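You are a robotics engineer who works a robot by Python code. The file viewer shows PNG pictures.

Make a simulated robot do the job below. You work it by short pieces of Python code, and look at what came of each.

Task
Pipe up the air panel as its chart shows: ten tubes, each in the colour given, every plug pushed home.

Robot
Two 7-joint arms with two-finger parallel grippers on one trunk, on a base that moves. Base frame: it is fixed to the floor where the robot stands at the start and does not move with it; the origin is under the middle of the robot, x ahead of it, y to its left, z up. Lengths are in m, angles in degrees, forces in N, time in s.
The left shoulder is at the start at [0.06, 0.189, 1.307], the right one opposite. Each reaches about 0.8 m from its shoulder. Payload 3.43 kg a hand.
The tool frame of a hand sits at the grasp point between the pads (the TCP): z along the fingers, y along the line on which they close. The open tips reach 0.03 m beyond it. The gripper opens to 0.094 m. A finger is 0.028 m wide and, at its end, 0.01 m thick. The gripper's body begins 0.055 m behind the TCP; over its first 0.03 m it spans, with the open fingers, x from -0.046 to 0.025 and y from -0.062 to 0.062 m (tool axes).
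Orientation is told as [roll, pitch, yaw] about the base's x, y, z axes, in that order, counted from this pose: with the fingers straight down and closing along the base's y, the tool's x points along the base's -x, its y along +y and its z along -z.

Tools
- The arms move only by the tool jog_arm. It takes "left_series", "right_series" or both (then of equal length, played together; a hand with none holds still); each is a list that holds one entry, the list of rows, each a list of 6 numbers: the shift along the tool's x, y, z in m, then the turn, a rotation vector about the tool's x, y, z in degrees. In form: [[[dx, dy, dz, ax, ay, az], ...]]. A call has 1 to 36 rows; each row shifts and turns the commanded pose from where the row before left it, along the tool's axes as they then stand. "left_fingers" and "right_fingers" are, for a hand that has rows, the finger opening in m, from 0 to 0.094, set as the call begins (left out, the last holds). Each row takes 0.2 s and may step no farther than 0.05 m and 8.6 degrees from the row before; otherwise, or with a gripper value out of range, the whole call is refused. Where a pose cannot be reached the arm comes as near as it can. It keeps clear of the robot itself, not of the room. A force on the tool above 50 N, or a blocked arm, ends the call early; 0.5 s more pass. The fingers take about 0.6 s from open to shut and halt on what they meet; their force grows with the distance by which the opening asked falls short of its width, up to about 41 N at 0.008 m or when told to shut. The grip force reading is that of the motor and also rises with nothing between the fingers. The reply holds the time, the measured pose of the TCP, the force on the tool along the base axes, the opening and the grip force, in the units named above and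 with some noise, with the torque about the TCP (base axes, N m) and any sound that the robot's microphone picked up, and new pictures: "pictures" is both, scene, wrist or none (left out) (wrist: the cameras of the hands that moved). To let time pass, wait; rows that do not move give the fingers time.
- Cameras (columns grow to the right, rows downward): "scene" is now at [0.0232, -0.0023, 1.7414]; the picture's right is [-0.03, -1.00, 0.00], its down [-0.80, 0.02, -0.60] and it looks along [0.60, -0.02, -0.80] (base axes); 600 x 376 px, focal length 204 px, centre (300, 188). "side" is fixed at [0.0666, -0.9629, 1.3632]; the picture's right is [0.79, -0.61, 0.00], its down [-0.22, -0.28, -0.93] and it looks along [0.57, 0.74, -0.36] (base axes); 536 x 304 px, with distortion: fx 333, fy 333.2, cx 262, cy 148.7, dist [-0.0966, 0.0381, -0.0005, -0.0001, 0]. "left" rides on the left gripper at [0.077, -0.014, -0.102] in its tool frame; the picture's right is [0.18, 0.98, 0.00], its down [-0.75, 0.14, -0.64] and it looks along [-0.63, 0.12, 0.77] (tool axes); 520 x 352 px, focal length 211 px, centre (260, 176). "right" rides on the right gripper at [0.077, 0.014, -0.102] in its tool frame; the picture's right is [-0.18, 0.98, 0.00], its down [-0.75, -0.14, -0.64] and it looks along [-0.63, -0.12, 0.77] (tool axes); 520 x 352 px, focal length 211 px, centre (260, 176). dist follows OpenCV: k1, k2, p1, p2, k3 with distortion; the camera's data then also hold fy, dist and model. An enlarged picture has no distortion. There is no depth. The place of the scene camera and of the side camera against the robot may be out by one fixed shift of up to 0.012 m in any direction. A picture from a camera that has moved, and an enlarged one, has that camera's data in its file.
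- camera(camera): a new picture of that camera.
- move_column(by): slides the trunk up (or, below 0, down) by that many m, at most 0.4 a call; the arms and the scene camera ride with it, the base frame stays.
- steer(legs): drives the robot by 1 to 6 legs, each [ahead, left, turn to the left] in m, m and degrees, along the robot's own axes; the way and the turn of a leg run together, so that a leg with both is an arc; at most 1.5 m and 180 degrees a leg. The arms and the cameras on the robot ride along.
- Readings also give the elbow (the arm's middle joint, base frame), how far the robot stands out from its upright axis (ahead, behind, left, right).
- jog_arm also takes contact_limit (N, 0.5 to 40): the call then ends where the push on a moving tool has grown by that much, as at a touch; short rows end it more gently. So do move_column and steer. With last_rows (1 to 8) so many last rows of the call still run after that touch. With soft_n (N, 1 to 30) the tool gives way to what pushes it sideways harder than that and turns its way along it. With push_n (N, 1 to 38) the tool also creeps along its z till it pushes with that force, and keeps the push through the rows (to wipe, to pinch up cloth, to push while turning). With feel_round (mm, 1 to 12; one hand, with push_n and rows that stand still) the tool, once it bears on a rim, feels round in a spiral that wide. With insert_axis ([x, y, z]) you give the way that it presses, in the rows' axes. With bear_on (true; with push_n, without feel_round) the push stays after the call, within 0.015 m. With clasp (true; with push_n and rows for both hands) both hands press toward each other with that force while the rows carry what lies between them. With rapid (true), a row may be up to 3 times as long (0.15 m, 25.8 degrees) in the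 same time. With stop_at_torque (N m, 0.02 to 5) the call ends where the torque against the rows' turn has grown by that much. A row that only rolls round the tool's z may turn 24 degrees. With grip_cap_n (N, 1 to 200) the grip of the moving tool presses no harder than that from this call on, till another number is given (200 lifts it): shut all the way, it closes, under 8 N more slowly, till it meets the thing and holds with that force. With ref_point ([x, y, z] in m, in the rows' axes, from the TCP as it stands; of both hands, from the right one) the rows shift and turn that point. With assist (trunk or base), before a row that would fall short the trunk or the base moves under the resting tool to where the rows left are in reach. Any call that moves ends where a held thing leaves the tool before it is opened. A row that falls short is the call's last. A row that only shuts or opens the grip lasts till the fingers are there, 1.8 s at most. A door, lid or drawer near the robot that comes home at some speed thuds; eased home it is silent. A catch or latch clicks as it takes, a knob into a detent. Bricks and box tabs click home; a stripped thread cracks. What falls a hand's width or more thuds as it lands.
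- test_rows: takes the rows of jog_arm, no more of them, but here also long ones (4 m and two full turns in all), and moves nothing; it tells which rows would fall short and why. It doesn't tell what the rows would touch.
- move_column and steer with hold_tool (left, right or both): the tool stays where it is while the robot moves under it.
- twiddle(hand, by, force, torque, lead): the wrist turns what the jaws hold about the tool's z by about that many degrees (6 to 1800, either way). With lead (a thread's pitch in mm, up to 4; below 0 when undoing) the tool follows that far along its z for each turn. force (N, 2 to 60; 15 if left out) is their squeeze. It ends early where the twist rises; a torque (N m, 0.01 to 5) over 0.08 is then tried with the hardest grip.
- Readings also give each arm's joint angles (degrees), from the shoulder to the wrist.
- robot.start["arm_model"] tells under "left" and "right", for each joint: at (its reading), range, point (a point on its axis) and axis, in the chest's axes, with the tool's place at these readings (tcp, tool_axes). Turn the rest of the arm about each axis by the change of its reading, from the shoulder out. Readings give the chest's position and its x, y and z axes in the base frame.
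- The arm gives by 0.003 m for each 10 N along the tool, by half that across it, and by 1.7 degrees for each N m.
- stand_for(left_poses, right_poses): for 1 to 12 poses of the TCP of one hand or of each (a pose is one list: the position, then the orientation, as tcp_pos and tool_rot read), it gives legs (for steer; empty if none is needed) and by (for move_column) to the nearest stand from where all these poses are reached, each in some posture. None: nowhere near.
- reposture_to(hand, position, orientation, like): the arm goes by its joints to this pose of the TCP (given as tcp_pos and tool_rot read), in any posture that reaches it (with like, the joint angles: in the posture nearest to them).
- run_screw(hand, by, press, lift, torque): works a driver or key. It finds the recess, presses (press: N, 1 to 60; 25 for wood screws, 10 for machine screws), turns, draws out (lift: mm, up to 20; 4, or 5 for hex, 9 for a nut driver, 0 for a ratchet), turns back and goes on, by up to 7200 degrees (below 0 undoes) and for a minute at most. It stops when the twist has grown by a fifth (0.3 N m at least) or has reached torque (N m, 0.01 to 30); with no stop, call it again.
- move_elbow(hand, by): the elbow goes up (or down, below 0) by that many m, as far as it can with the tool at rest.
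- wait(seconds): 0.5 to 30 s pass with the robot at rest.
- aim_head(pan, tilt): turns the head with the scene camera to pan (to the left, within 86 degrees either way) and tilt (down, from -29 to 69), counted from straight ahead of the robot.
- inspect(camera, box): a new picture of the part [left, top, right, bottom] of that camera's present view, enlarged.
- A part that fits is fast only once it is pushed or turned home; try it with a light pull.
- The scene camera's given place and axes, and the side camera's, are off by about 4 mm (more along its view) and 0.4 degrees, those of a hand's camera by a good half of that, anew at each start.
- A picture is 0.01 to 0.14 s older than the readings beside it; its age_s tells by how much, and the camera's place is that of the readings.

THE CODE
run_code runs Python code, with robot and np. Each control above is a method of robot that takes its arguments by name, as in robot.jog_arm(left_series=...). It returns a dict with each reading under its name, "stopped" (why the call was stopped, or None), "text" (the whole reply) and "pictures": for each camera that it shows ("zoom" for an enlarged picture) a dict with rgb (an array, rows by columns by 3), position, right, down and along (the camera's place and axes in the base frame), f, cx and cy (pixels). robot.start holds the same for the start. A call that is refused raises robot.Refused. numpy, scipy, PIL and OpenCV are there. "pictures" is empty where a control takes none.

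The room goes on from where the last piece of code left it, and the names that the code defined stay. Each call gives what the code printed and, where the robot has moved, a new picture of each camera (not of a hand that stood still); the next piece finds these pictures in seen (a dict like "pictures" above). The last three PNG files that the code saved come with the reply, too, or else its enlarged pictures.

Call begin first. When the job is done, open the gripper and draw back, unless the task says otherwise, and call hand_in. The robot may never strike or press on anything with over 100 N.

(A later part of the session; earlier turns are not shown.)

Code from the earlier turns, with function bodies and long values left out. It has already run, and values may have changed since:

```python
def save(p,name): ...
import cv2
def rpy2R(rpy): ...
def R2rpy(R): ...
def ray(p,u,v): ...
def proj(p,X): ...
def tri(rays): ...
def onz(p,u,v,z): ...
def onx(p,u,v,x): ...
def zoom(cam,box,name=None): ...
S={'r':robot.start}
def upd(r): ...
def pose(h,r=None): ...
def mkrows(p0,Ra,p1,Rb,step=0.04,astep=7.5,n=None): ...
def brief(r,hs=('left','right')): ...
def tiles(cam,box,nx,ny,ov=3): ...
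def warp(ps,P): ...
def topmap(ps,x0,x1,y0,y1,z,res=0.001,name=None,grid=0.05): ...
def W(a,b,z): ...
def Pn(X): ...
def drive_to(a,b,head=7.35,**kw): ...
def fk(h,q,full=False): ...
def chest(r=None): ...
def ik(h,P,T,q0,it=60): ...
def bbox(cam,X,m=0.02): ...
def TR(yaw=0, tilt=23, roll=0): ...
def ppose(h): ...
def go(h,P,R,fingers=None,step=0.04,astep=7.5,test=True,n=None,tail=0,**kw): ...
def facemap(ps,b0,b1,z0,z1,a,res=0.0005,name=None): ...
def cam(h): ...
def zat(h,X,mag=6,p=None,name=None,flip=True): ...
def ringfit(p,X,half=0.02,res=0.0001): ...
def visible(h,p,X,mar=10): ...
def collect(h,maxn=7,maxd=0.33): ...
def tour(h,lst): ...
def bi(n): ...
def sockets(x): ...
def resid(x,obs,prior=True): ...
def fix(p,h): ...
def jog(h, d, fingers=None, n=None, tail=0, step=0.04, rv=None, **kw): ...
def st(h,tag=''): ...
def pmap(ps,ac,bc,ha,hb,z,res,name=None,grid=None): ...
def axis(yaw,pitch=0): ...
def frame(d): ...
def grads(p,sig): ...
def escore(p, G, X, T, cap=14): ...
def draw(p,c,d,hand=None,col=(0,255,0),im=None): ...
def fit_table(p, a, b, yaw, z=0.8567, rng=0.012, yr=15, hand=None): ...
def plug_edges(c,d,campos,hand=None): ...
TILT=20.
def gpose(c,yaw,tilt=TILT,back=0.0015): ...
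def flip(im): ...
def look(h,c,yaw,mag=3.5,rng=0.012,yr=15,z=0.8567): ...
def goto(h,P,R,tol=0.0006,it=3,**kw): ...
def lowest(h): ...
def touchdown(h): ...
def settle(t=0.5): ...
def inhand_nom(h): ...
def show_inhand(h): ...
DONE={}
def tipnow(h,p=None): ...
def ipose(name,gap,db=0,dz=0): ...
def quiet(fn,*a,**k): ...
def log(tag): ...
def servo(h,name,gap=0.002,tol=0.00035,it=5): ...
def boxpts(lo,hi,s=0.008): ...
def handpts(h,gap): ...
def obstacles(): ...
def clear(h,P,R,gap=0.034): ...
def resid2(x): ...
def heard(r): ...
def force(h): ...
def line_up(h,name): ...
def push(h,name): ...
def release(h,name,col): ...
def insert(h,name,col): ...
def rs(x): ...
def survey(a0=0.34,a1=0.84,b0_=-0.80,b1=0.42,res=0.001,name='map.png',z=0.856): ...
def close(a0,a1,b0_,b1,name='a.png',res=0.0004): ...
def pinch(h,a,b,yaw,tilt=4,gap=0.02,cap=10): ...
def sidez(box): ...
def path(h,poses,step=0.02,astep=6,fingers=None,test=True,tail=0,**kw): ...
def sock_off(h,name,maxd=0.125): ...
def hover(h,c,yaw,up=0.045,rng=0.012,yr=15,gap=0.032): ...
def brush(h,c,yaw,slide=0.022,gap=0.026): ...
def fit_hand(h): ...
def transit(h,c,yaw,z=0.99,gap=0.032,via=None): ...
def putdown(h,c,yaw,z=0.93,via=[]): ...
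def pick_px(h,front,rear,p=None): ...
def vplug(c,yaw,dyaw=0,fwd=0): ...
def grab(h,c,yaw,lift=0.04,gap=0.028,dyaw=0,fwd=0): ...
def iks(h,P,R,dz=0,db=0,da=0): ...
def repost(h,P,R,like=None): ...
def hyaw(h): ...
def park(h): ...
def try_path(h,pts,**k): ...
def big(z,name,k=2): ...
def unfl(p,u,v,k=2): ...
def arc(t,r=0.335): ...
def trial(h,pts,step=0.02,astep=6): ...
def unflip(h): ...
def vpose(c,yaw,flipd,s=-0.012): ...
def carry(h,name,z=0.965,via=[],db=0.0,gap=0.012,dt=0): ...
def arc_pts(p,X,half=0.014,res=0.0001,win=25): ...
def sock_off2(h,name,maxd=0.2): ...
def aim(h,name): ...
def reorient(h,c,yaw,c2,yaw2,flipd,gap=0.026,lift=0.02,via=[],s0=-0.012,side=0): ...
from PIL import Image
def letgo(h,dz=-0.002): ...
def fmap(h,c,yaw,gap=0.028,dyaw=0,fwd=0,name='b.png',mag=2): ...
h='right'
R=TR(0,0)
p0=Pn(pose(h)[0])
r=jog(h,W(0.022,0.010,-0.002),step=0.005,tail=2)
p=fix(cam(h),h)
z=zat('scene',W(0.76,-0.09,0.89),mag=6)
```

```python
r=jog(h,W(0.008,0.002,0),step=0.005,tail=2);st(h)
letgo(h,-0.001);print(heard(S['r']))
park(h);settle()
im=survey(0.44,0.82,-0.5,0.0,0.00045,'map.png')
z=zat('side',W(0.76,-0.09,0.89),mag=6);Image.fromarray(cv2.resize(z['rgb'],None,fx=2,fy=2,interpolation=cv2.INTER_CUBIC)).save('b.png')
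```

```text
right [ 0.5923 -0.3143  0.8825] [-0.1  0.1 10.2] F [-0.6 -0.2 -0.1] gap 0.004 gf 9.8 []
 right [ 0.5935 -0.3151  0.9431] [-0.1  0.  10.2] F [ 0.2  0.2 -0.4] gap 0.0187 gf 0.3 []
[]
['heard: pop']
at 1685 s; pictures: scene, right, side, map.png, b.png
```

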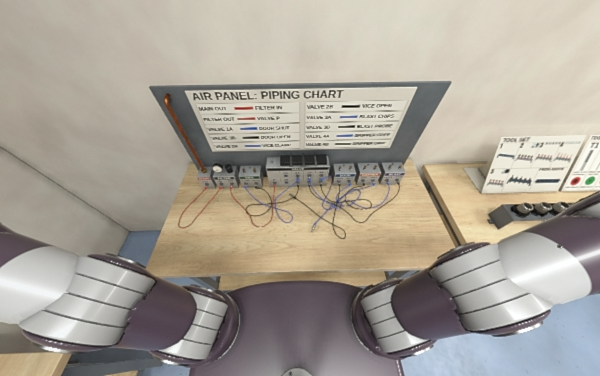

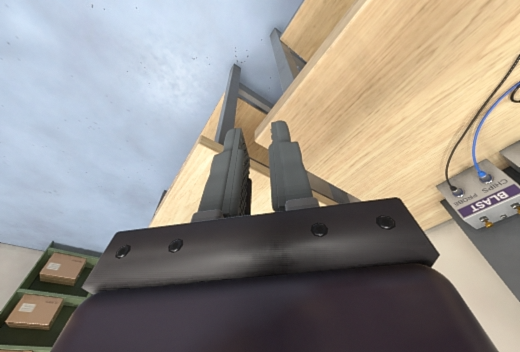

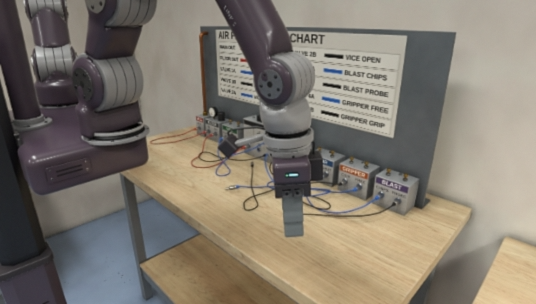

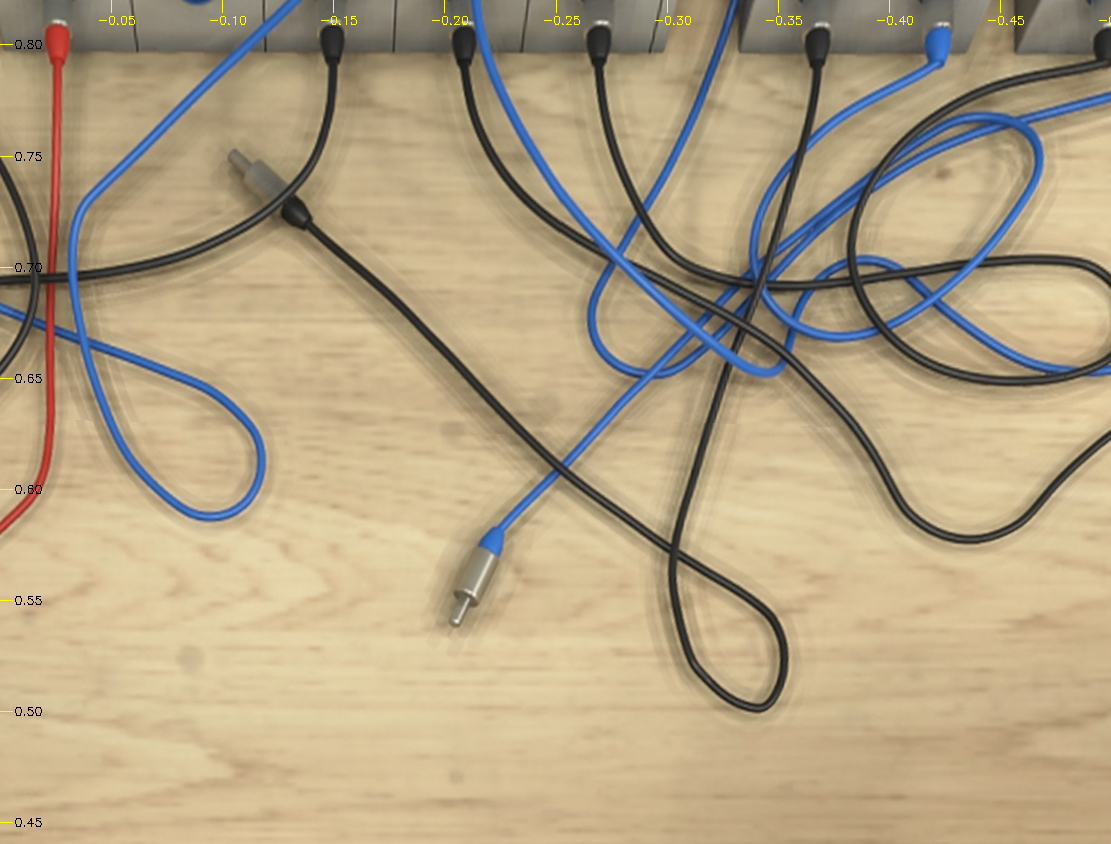

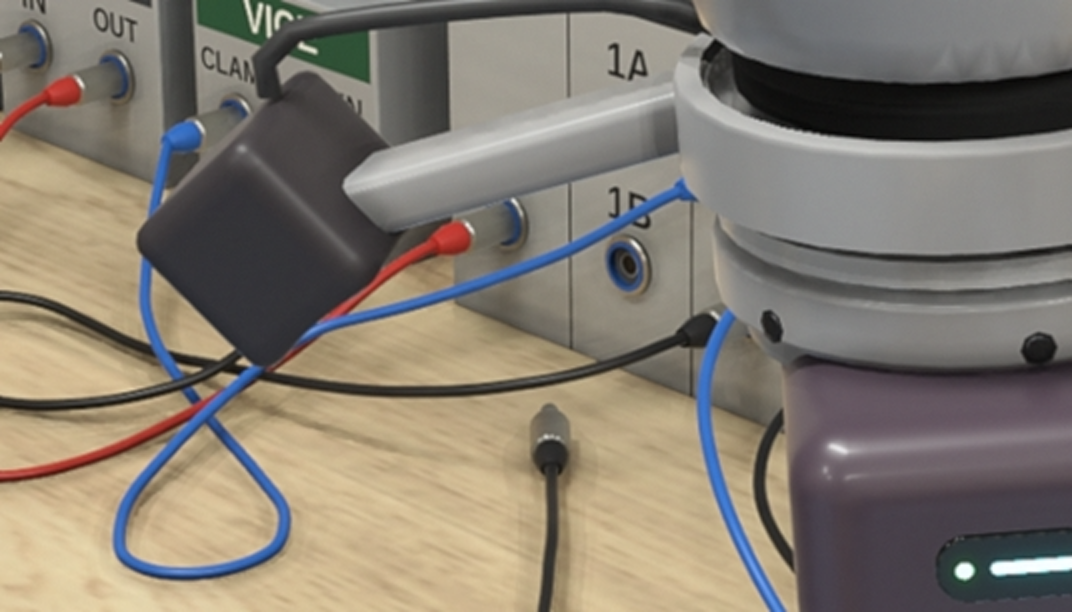

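```python
DONE.pop('1B')
z=zat('scene',W(0.76,-0.13,0.89),mag=6);Image.fromarray(cv2.resize(z['rgb'],None,fx=2,fy=2,interpolation=cv2.INTER_CUBIC)).save('a.png')
z=zat('scene',W(0.73,-0.40,0.87),mag=6);Image.fromarray(cv2.resize(z['rgb'],None,fx=2,fy=2,interpolation=cv2.INTER_CUBIC)).save('b.png')
z=zat('scene',W(0.56,-0.29,0.86),mag=6);Image.fromarray(cv2.resize(z['rgb'],None,fx=2,fy=2,interpolation=cv2.INTER_CUBIC)).save('c.png')
```

```text
at 1685 s; pictures: a.png, b.png, c.png
```

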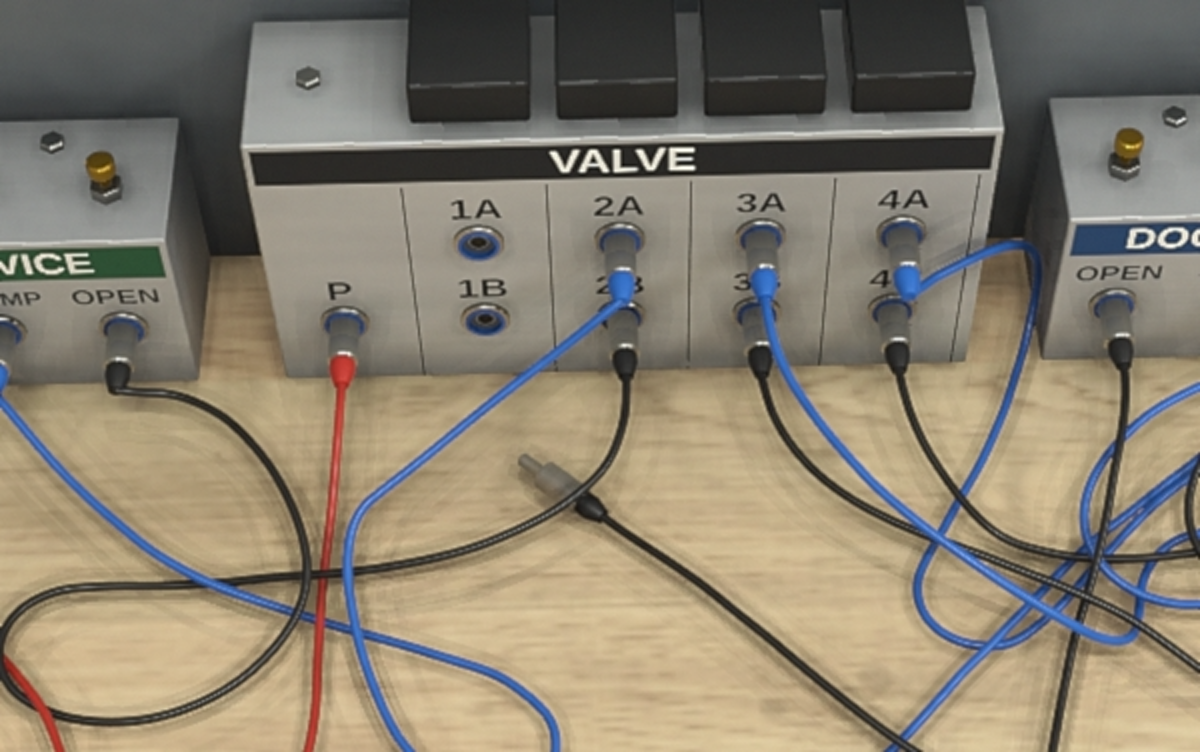

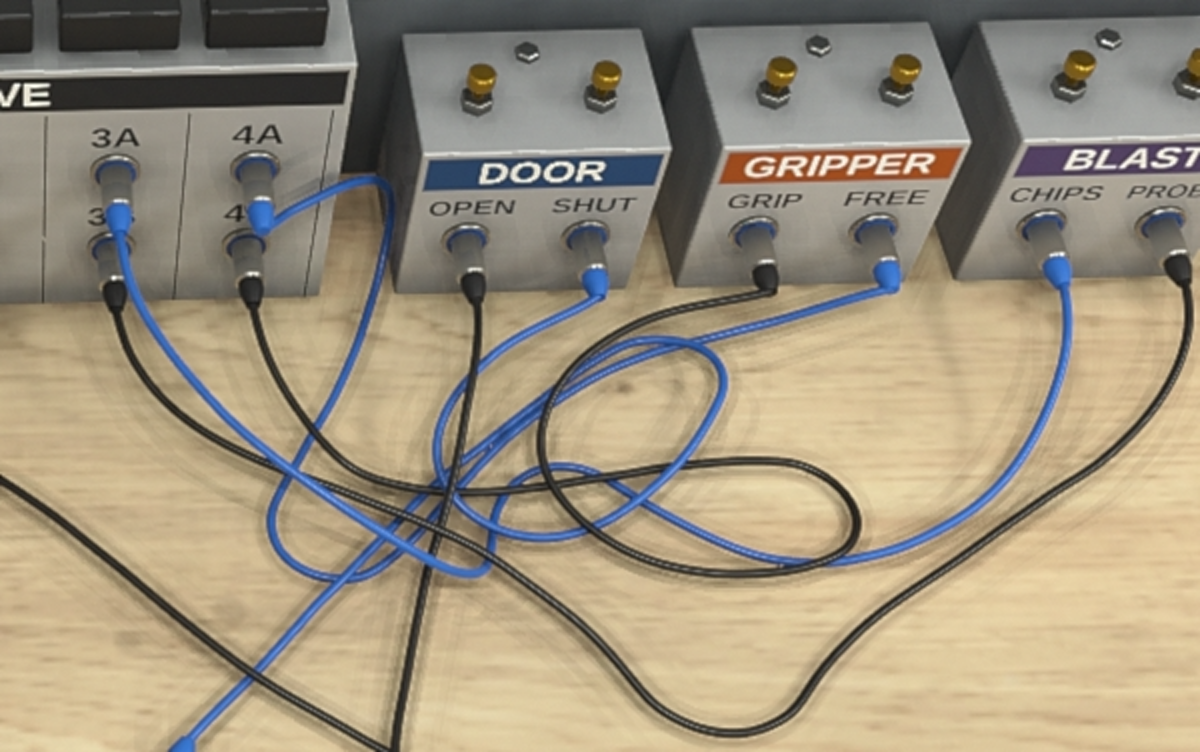

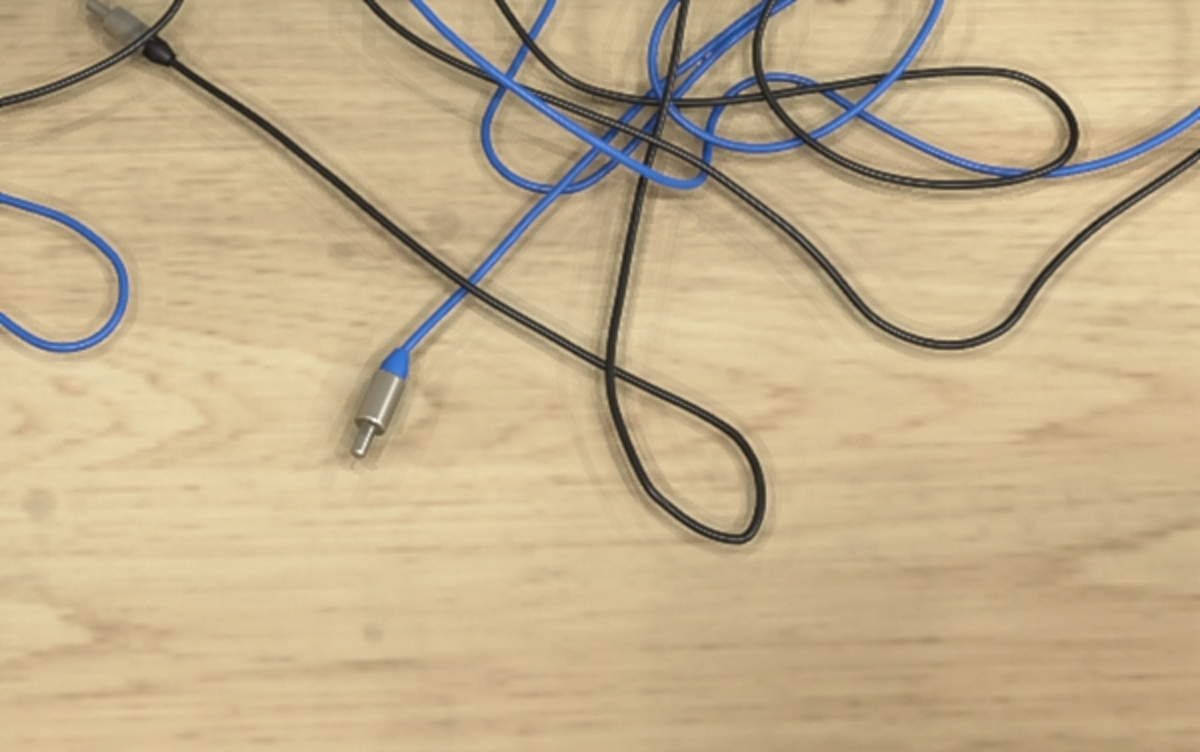

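```python
h='right'
c=[0.551,-0.210];yaw=157
transit(h,c,yaw,via=[(W(0.48,-0.48,1.05),TR(0,0)),(W(0.58,-0.30,1.03),TR(70,3)),(W(0.58,-0.24,1.0),TR(120,14))])
c,yaw,s,im=hover(h,c,yaw)
Image.fromarray(im).save('a.png');brief(S['r'])
fmap(h,c,yaw,0.026)
```

```text
clear 0.0563
hover right [ 0.5726 -0.2174  0.9289] [  0.2 -20.  157. ] F [-0.6  0.7  0.1] gap 0.0319 gf 0.1 []
plug [ 0.5518 -0.2115  0.8567] 154.4 score 0.63
left [0.2347 0.4664 1.0853] [ 0.1 -4.7 51.6] F [0.0, -0.2, 0.0] gap 0.0281 gf 0.0 q [74.8, 21.9, 23.3, 101.8, 5.2, 28.8, -34.7]
right [ 0.5957 -0.1424  0.9289] [  0.2 -20.  164.3] F [-0.7, 0.6, 0.1] gap 0.0319 gf 0.1 q [-9.4, 59.5, 20.0, 70.9, 14.2, 47.5, -159.1]
at 1694 s; pictures: scene, right, side, a.png, b.png
```

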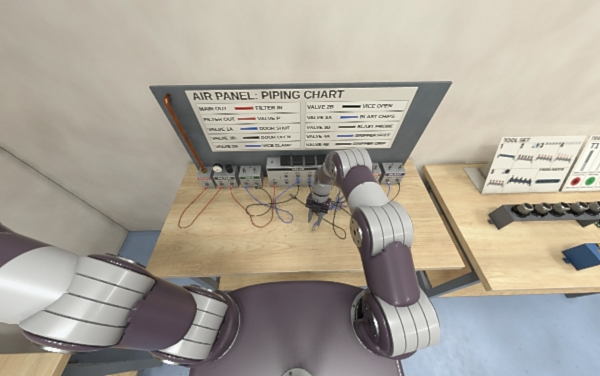

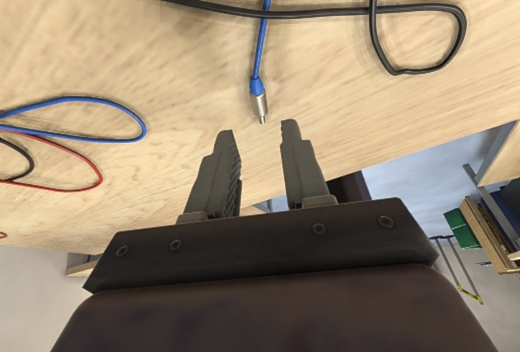

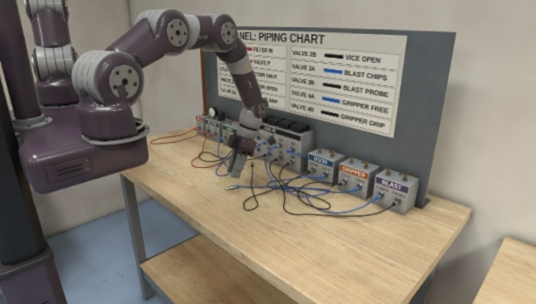

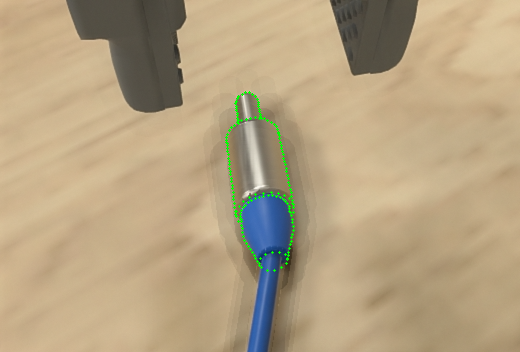

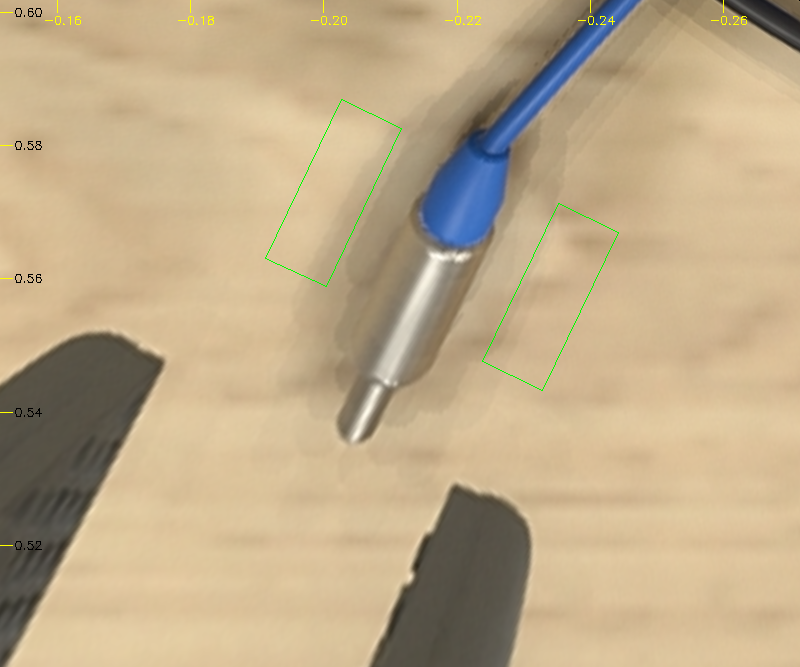

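```python
grab(h,c,yaw,lift=0.012,gap=0.026)
c2=[0.497,-0.135];y2=130
P,R=gpose(c2,y2)
r=path(h,[(P+[0,0,0.012],R)],step=0.005,astep=3,contact_limit=3);settle();st(h)
```

```text
plug [ 0.5508 -0.2115  0.8567] 154.6 score 0.63
STOPPED: stopped in row 9 (right hand): the force on the tool changed by as much as was asked; the commanded pose now l
touch right [ 0.5724 -0.2214  0.8835] [  0.1 -20.3 154.4] F [ 0.6 -0.3 -0.5] gap 0.0255 gf 0.0 []
lowest 0.8505
fine [-0.8 -1.3  0.2] 0.66
shut right [ 0.5732 -0.2204  0.8836] [ -0.4 -20.2 154.8] F [-0.3  0.1 -0.2] gap 0.0112 gf 41.0 []
lifted right [ 0.5743 -0.2187  0.8959] [ -0.4 -20.2 154.8] F [0.4 1.  0.9] gap 0.0112 gf 41.0 []
inhand ax,lat,up(mm) [ 0.   0.1 -0.2] pitch,yaw [-2.1 -0.2] score 0.84 tip off [ 0.  -0.1 -1.5]
 right [ 0.5117 -0.1553  0.8958] [  0.2 -19.6 130. ] F [-0.6  0.5 -0.4] gap 0.0112 gf 41.3 []
at 1707 s; pictures: scene, right, side, a.png
```

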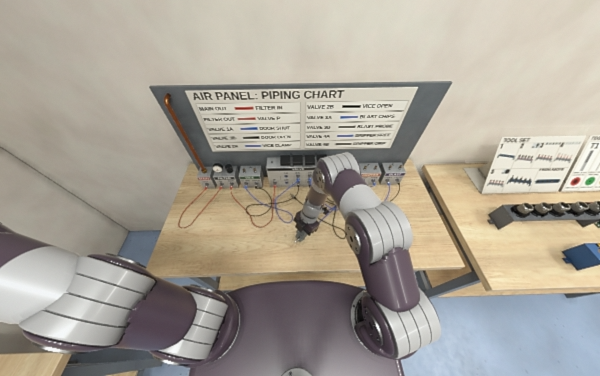

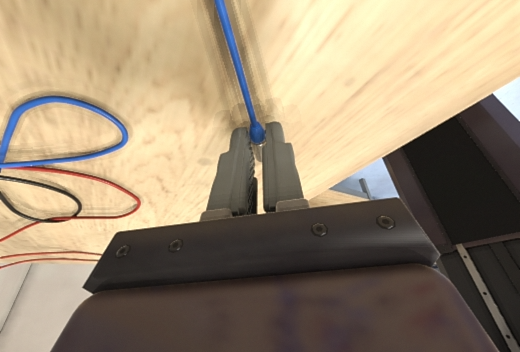

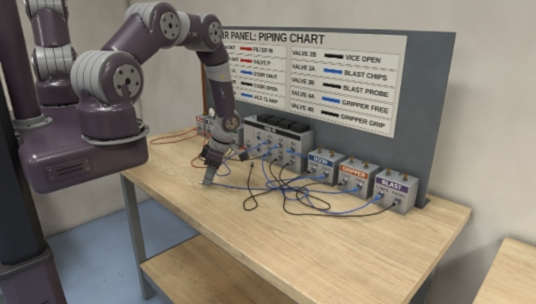

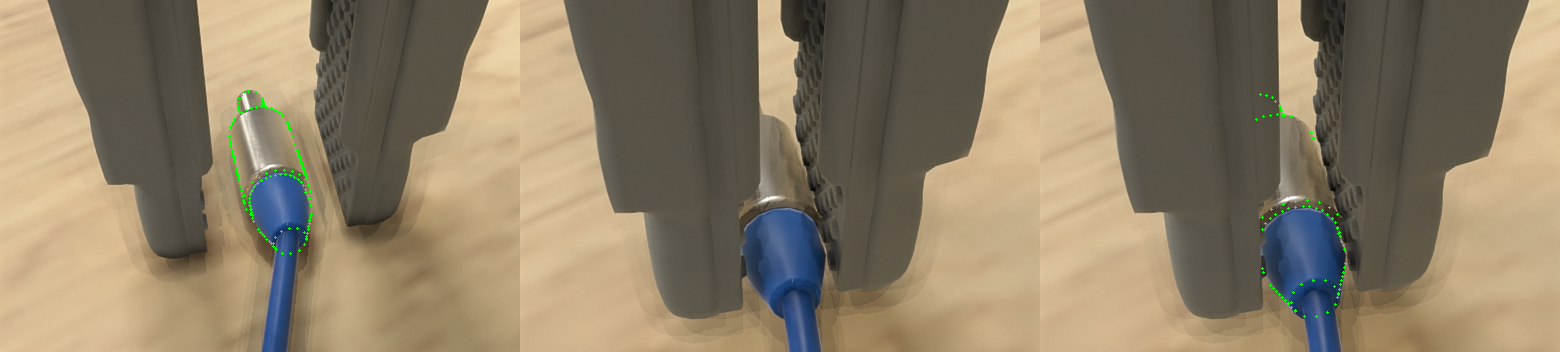

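```python
go(h,P+[0,0,0.007],R);touchdown(h);settle(0.5)
jog(h,[0,0,0.0003],fingers=0.03,tail=4);settle(1);jog(h,[0,0,0.05],step=0.015);settle(1);st(h)
```

```text
STOPPED: stopped in row 8 (right hand): the force on the tool changed by as much as was asked; the commanded pose now l
touch right [ 0.5128 -0.1535  0.8836] [  0.1 -19.9 129.8] F [ 1.  -0.2 -0.1] gap 0.0112 gf 40.6 []
 right [ 0.5131 -0.1535  0.933 ] [  0.2 -19.9 129.8] F [-0.4 -0.7  1.1] gap 0.0299 gf 0.0 []
at 1714 s; pictures: scene, right, side
```

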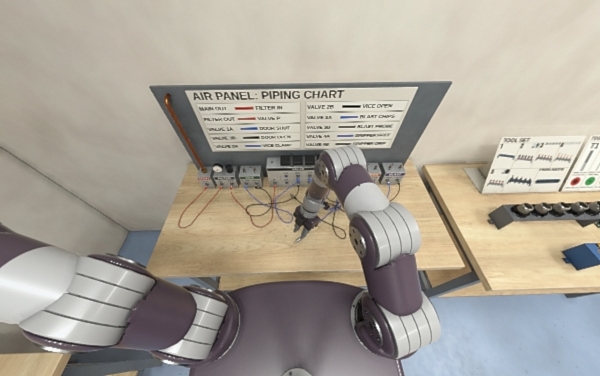

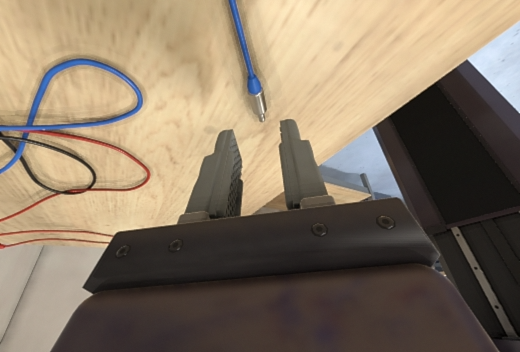

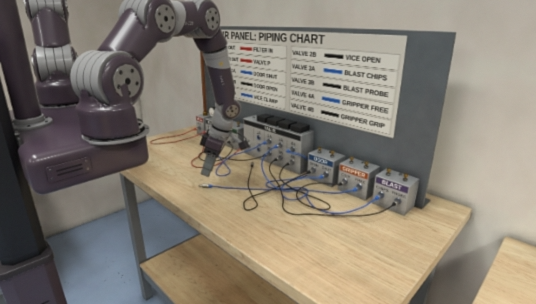

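```python
park(h);settle()
im=survey(0.44,0.82,-0.5,0.06,0.00045,'map.png')
```

```text
at 1720 s; pictures: scene, right, side, map.png
```

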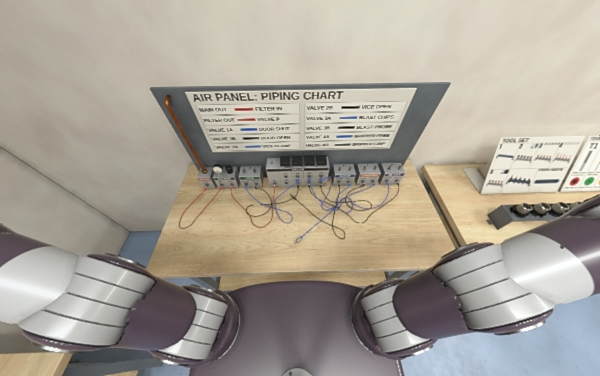

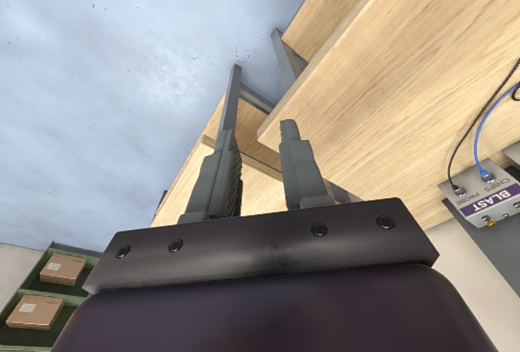

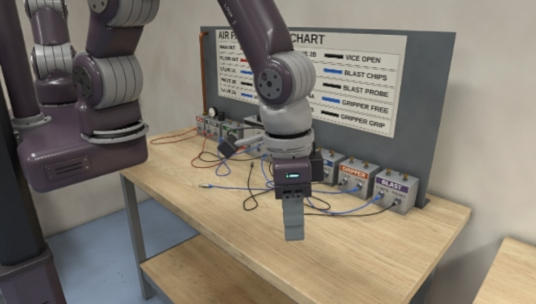

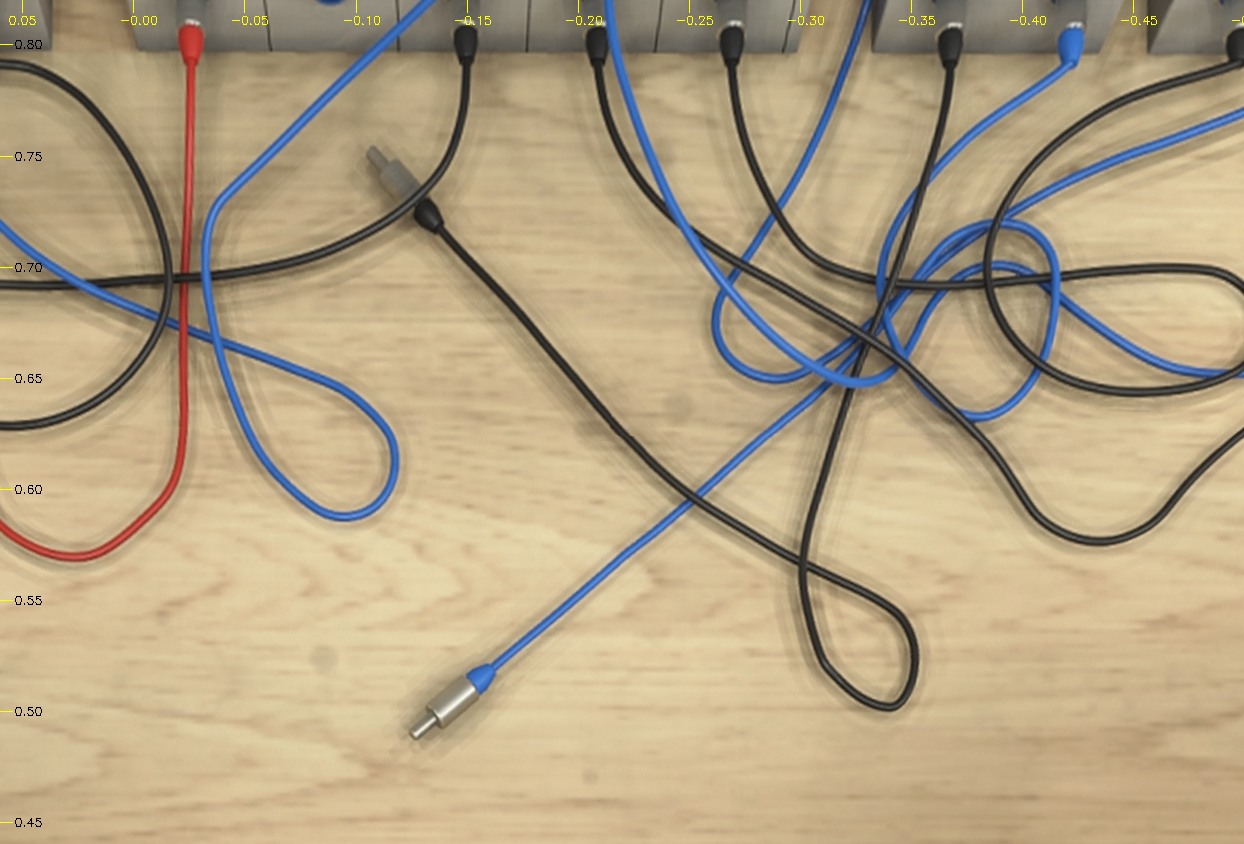

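```python
h='left'
R=TR(40,0)
path(h,[(W(0.52,0.10,1.04),TR(45,0)),(W(0.658,-0.192,0.99),R)],step=0.04,astep=7.5,fingers=0.02)
go(h,W(0.658,-0.192,0.93),R);settle()
p=fix(zat(h,W(0.655,-0.195,0.853),mag=2),h)
im=pmap([p],0.65,-0.20,0.06,0.08,0.853,0.0002,'a.png',0.02)
```

```text
at 1727 s; pictures: scene, left, side, a.png
```

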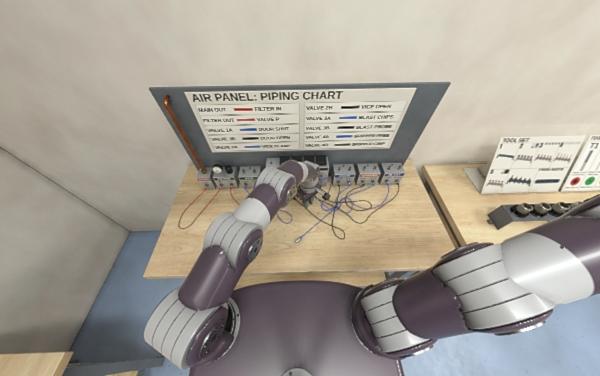

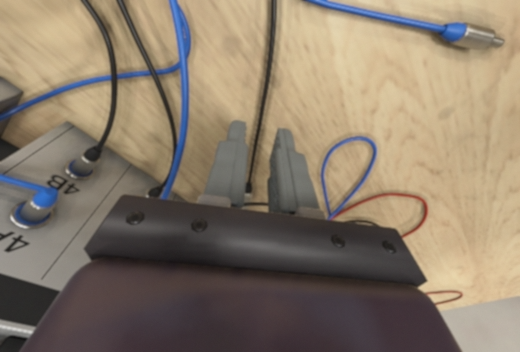

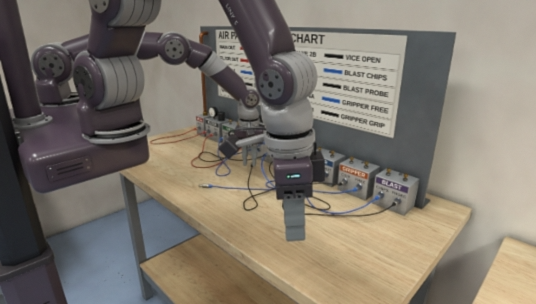

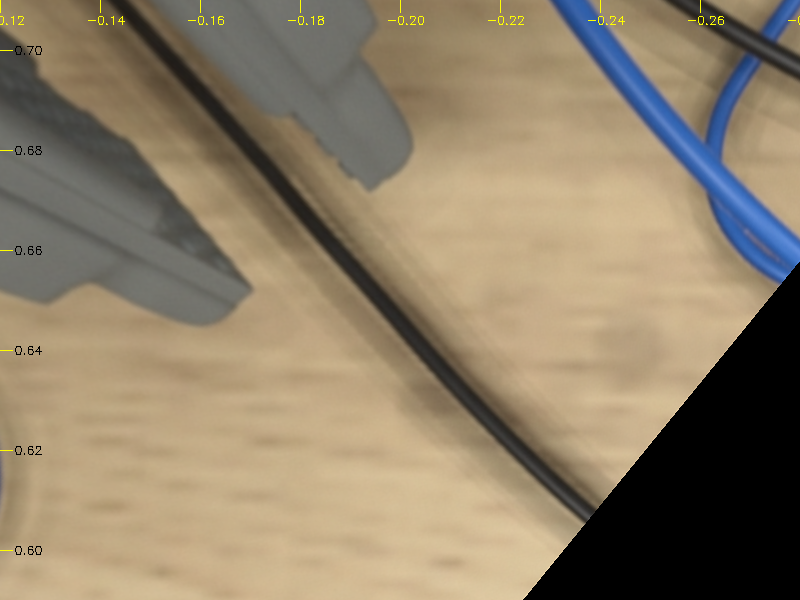

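```python
pinch(h,0.656,-0.191,40,tilt=0,gap=0.02,cap=10)
assert S['r']['left_finger_gap']>0.002
p0=Pn(pose(h)[0])
path(h,[(W(p0[0]-0.004,p0[1]-0.003,p0[2]+0.005),TR(40,0)),(W(0.62,-0.222,p0[2]+0.009),TR(42,0)),(W(0.587,-0.255,p0[2]+0.009),TR(45,0))],step=0.005,contact_limit=3);settle();st(h)
jog(h,[0,0,-0.002],fingers=0.028,tail=4,grip_cap_n=200);jog(h,[0,0,0.04],step=0.01,contact_limit=3);settle();st(h)
```

```text
clear 0.03390912381596156
STOPPED: stopped in row 14 (left hand): the force on the tool changed by as much as was asked; the commanded pose now l
touch left [ 0.6539 -0.1923  0.8794] [ 0.3  0.1 40.2] F [-0.3 -0.9  0.7] gap 0.0203 gf 0.0 []
pinched left [ 0.6534 -0.1921  0.8795] [ 0.   0.  40.1] F [ 0.  -0.5 -0.1] gap 0.0034 gf 9.7 []
 left [ 0.5891 -0.2545  0.888 ] [ 0.2 -0.1 44.5] F [ 0.7 -0.3  0.3] gap 0.0034 gf 10.2 []
 left [ 0.5881 -0.2556  0.9261] [ 0.1  0.3 44.8] F [0.1 0.6 0.1] gap 0.0275 gf 0.1 []
at 1743 s; pictures: scene, left, side
```

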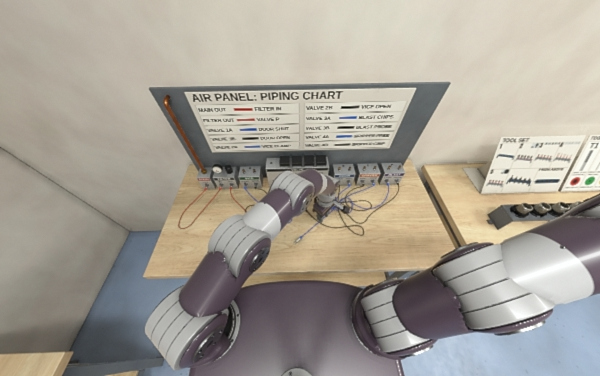

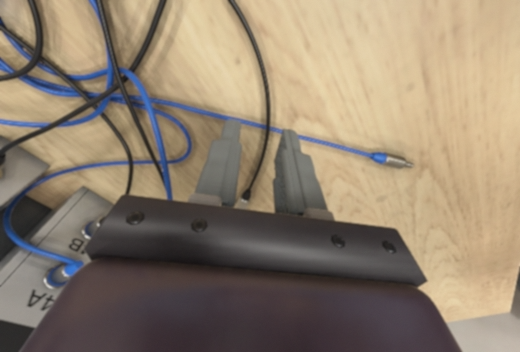

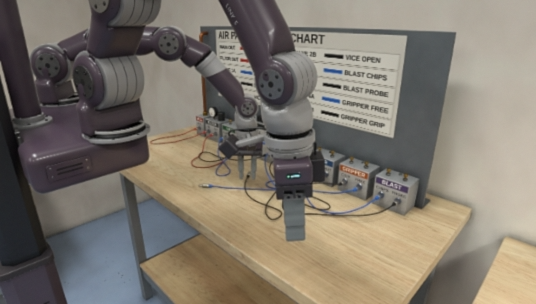

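```python
jog(h,[0,0,0.05],step=0.02);park(h);settle()
im=survey(0.44,0.82,-0.45,0.12,0.00045,'map.png')
z=zat('side',W(0.73,-0.07,0.89),mag=5);Image.fromarray(cv2.resize(z['rgb'],None,fx=2,fy=2,interpolation=cv2.INTER_CUBIC)).save('b.png')
```

```text
at 1749 s; pictures: scene, left, side, map.png, b.png
```

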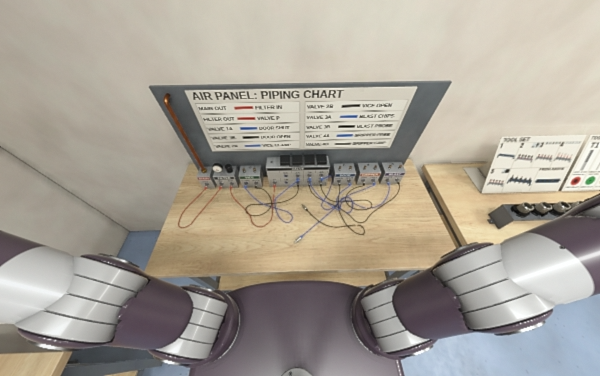

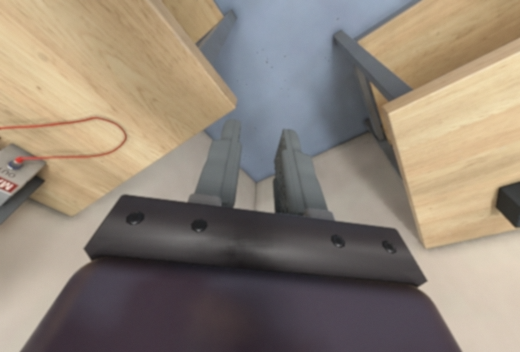

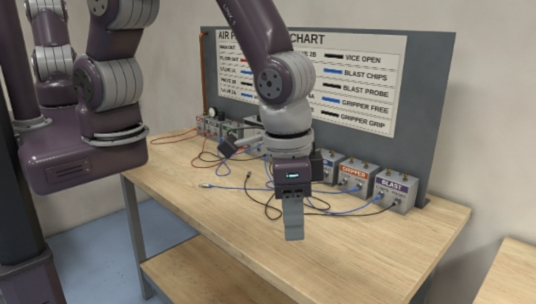

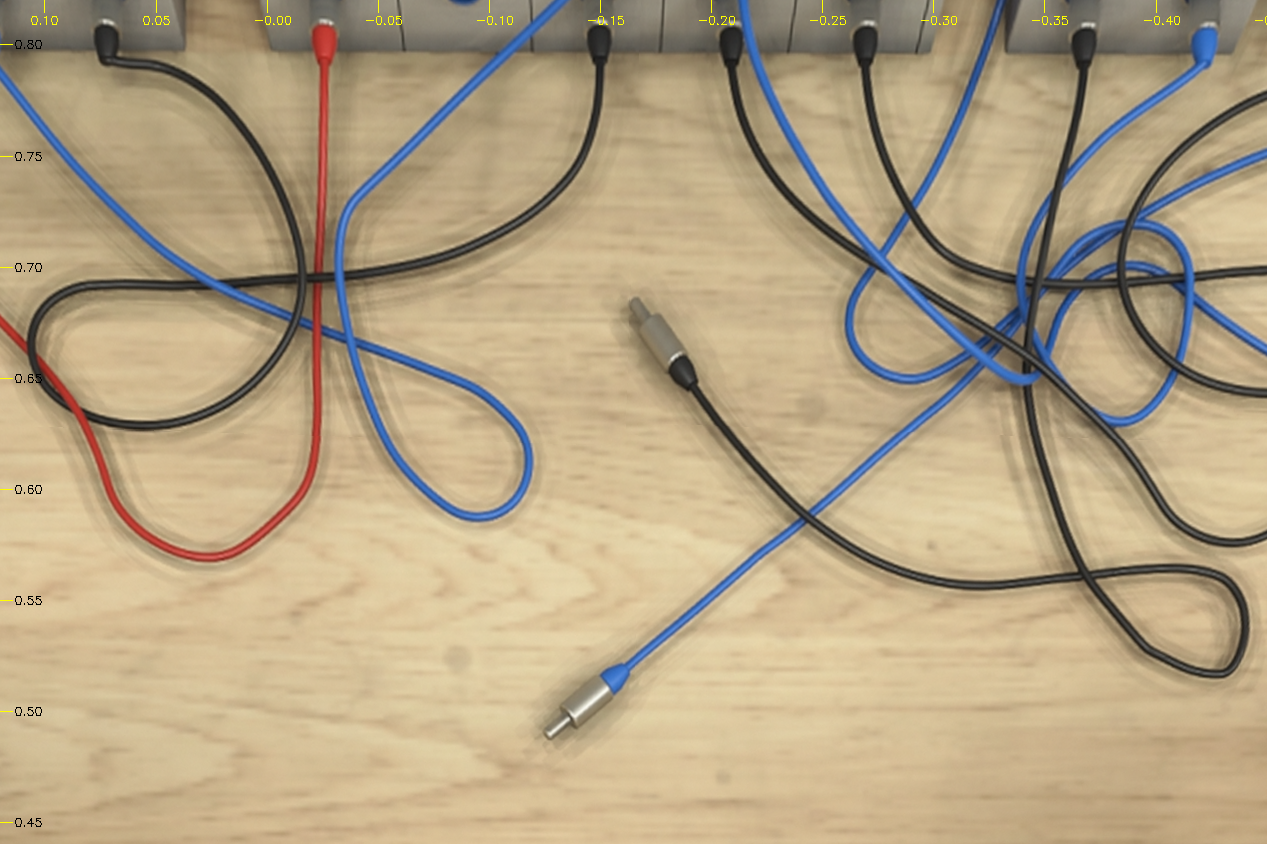

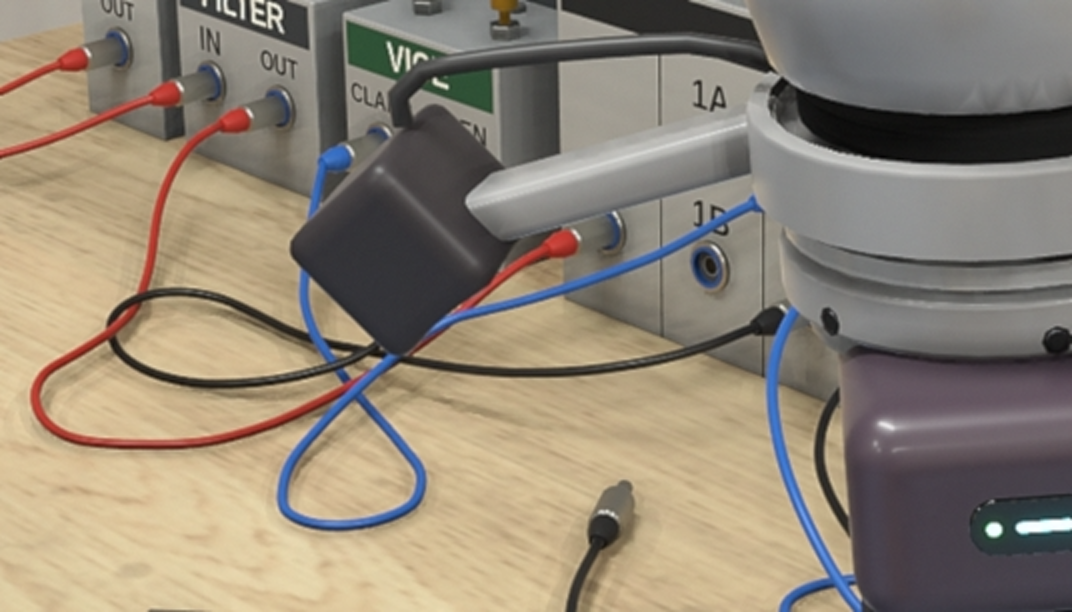

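```python
c=[0.678,-0.170];yaw=31
transit(h,c,yaw,via=[(W(0.52,0.10,1.04),TR(40,3)),(W(0.62,-0.10,1.0),TR(35,12))])
c,yaw,s,im=hover(h,c,yaw)
Image.fromarray(im).save('a.png');brief(S['r'])
fmap(h,c,yaw,0.026)
```

```text
clear 0.0567
hover left [ 0.658  -0.1829  0.929 ] [ -0.1 -20.1  31. ] F [ 0.1 -1.7  0. ] gap 0.0317 gf 0.0 []
plug [ 0.6745 -0.1733  0.8567] 35.1 score 0.47
left [ 0.676  -0.0972  0.929 ] [ -0.1 -20.1  38.4] F [0.3, -1.7, 0.0] gap 0.0317 gf 0.0 q [-33.2, 67.4, 13.0, 62.7, -34.8, 32.6, 93.4]
right [ 0.3716 -0.653   1.0906] [  0.4  -4.7 -37.7] F [0.0, 0.1, -0.3] gap 0.0299 gf 0.0 q [75.5, 27.3, 11.9, 108.5, 5.9, 28.4, -35.7]
at 1757 s; pictures: scene, left, side, a.png, b.png
```

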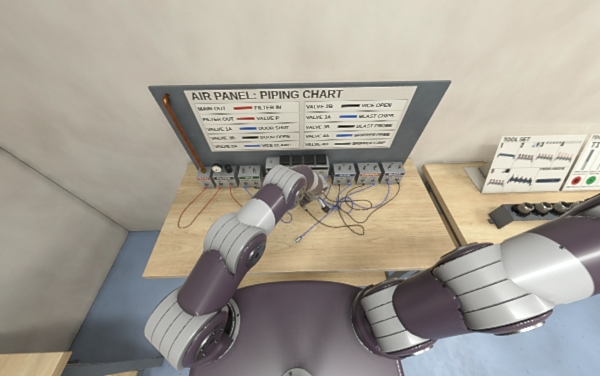

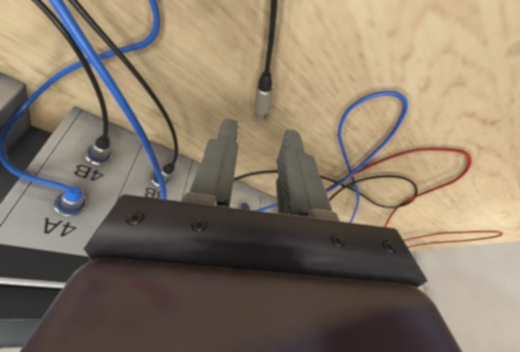

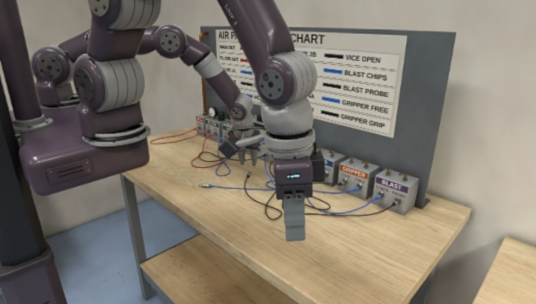

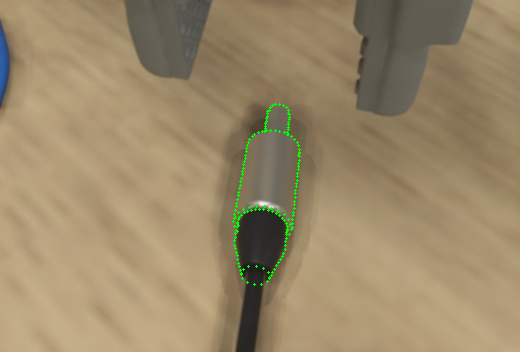

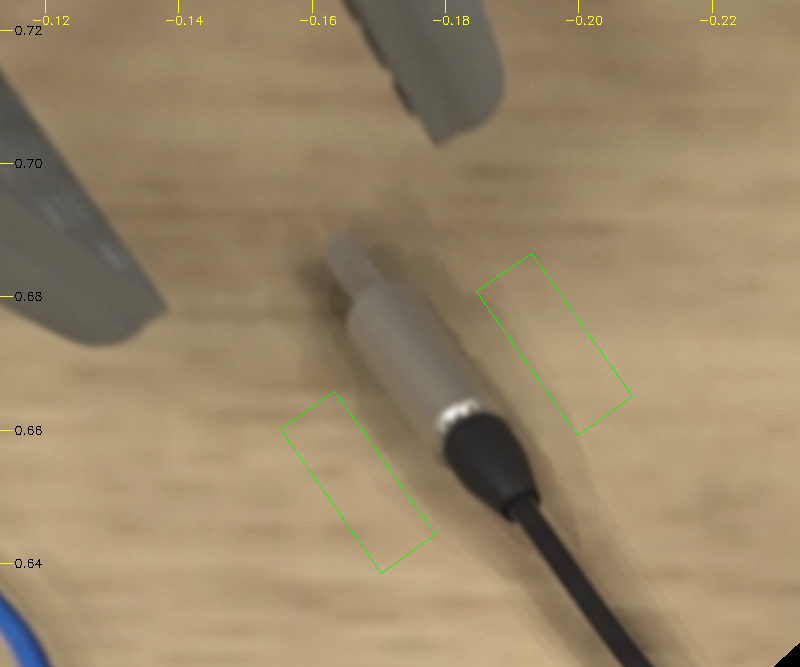

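```python
grab(h,c,yaw,lift=0.06,gap=0.026)
```

```text
plug [ 0.6738 -0.1723  0.8567] 34.9 score 0.61
STOPPED: stopped in row 9 (left hand): the force on the tool changed by as much as was asked; the commanded pose now li
touch left [ 0.6532 -0.1876  0.8815] [  0.1 -19.9  35.3] F [ 0.2 -0.  -0.7] gap 0.0255 gf 0.1 []
lowest 0.8485
fine [1.2 1.  0.2] 0.58
shut left [ 0.6545 -0.1862  0.8826] [  0.1 -19.9  35.3] F [-0.  -0.3  1.7] gap 0.0117 gf 41.2 []
lifted left [ 0.654  -0.1878  0.944 ] [  0.1 -19.9  35.3] F [-0.3  0.6 -0.2] gap 0.0117 gf 40.9 []
inhand ax,lat,up(mm) [ 0.2 -1.  -0.7] pitch,yaw [0.  0.5] score 0.73 tip off [ 0.2 -0.7 -0.7]
at 1766 s; pictures: scene, left, side, a.png
```

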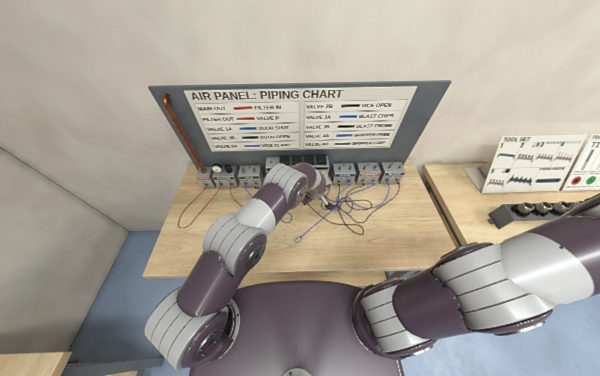

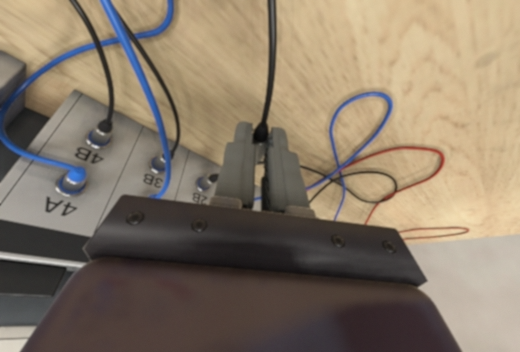

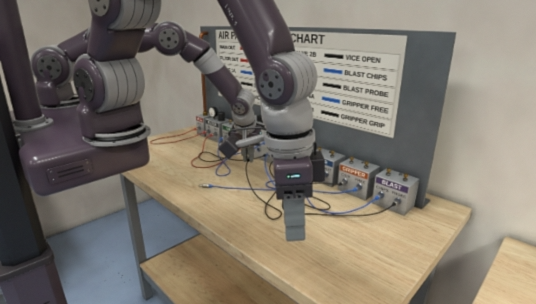

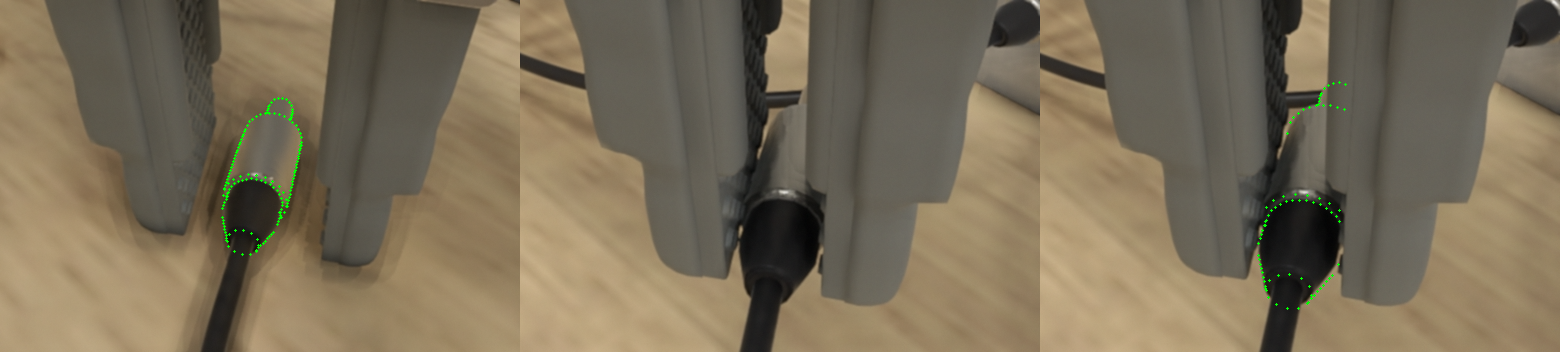

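```python
P,R=ipose('1B',0.011,db=0.027);q=Pn(P)
r=path(h,[(W(0.68,-0.13,0.98),TR(15,TILT)),(W(q[0]-0.002,q[1],0.975),R)],step=0.01,astep=4,contact_limit=4);settle();st(h,'above')
print(clear(h,P,R,0.012))
p=cam(h);Image.fromarray(flip(p['rgb'])).resize((1040,704),Image.LANCZOS).save('a.png')
z=zat('side',W(0.73,-0.07,0.90),mag=6);Image.fromarray(cv2.resize(z['rgb'],None,fx=2,fy=2,interpolation=cv2.INTER_CUBIC)).save('b.png')
```

```text
above left [ 0.7471 -0.0618  0.9734] [ -0.4 -20.1   0.2] F [-0.2  0.  -0.5] gap 0.0117 gf 41.0 []
0.010383416091735292
at 1773 s; pictures: scene, left, side, a.png, b.png
```

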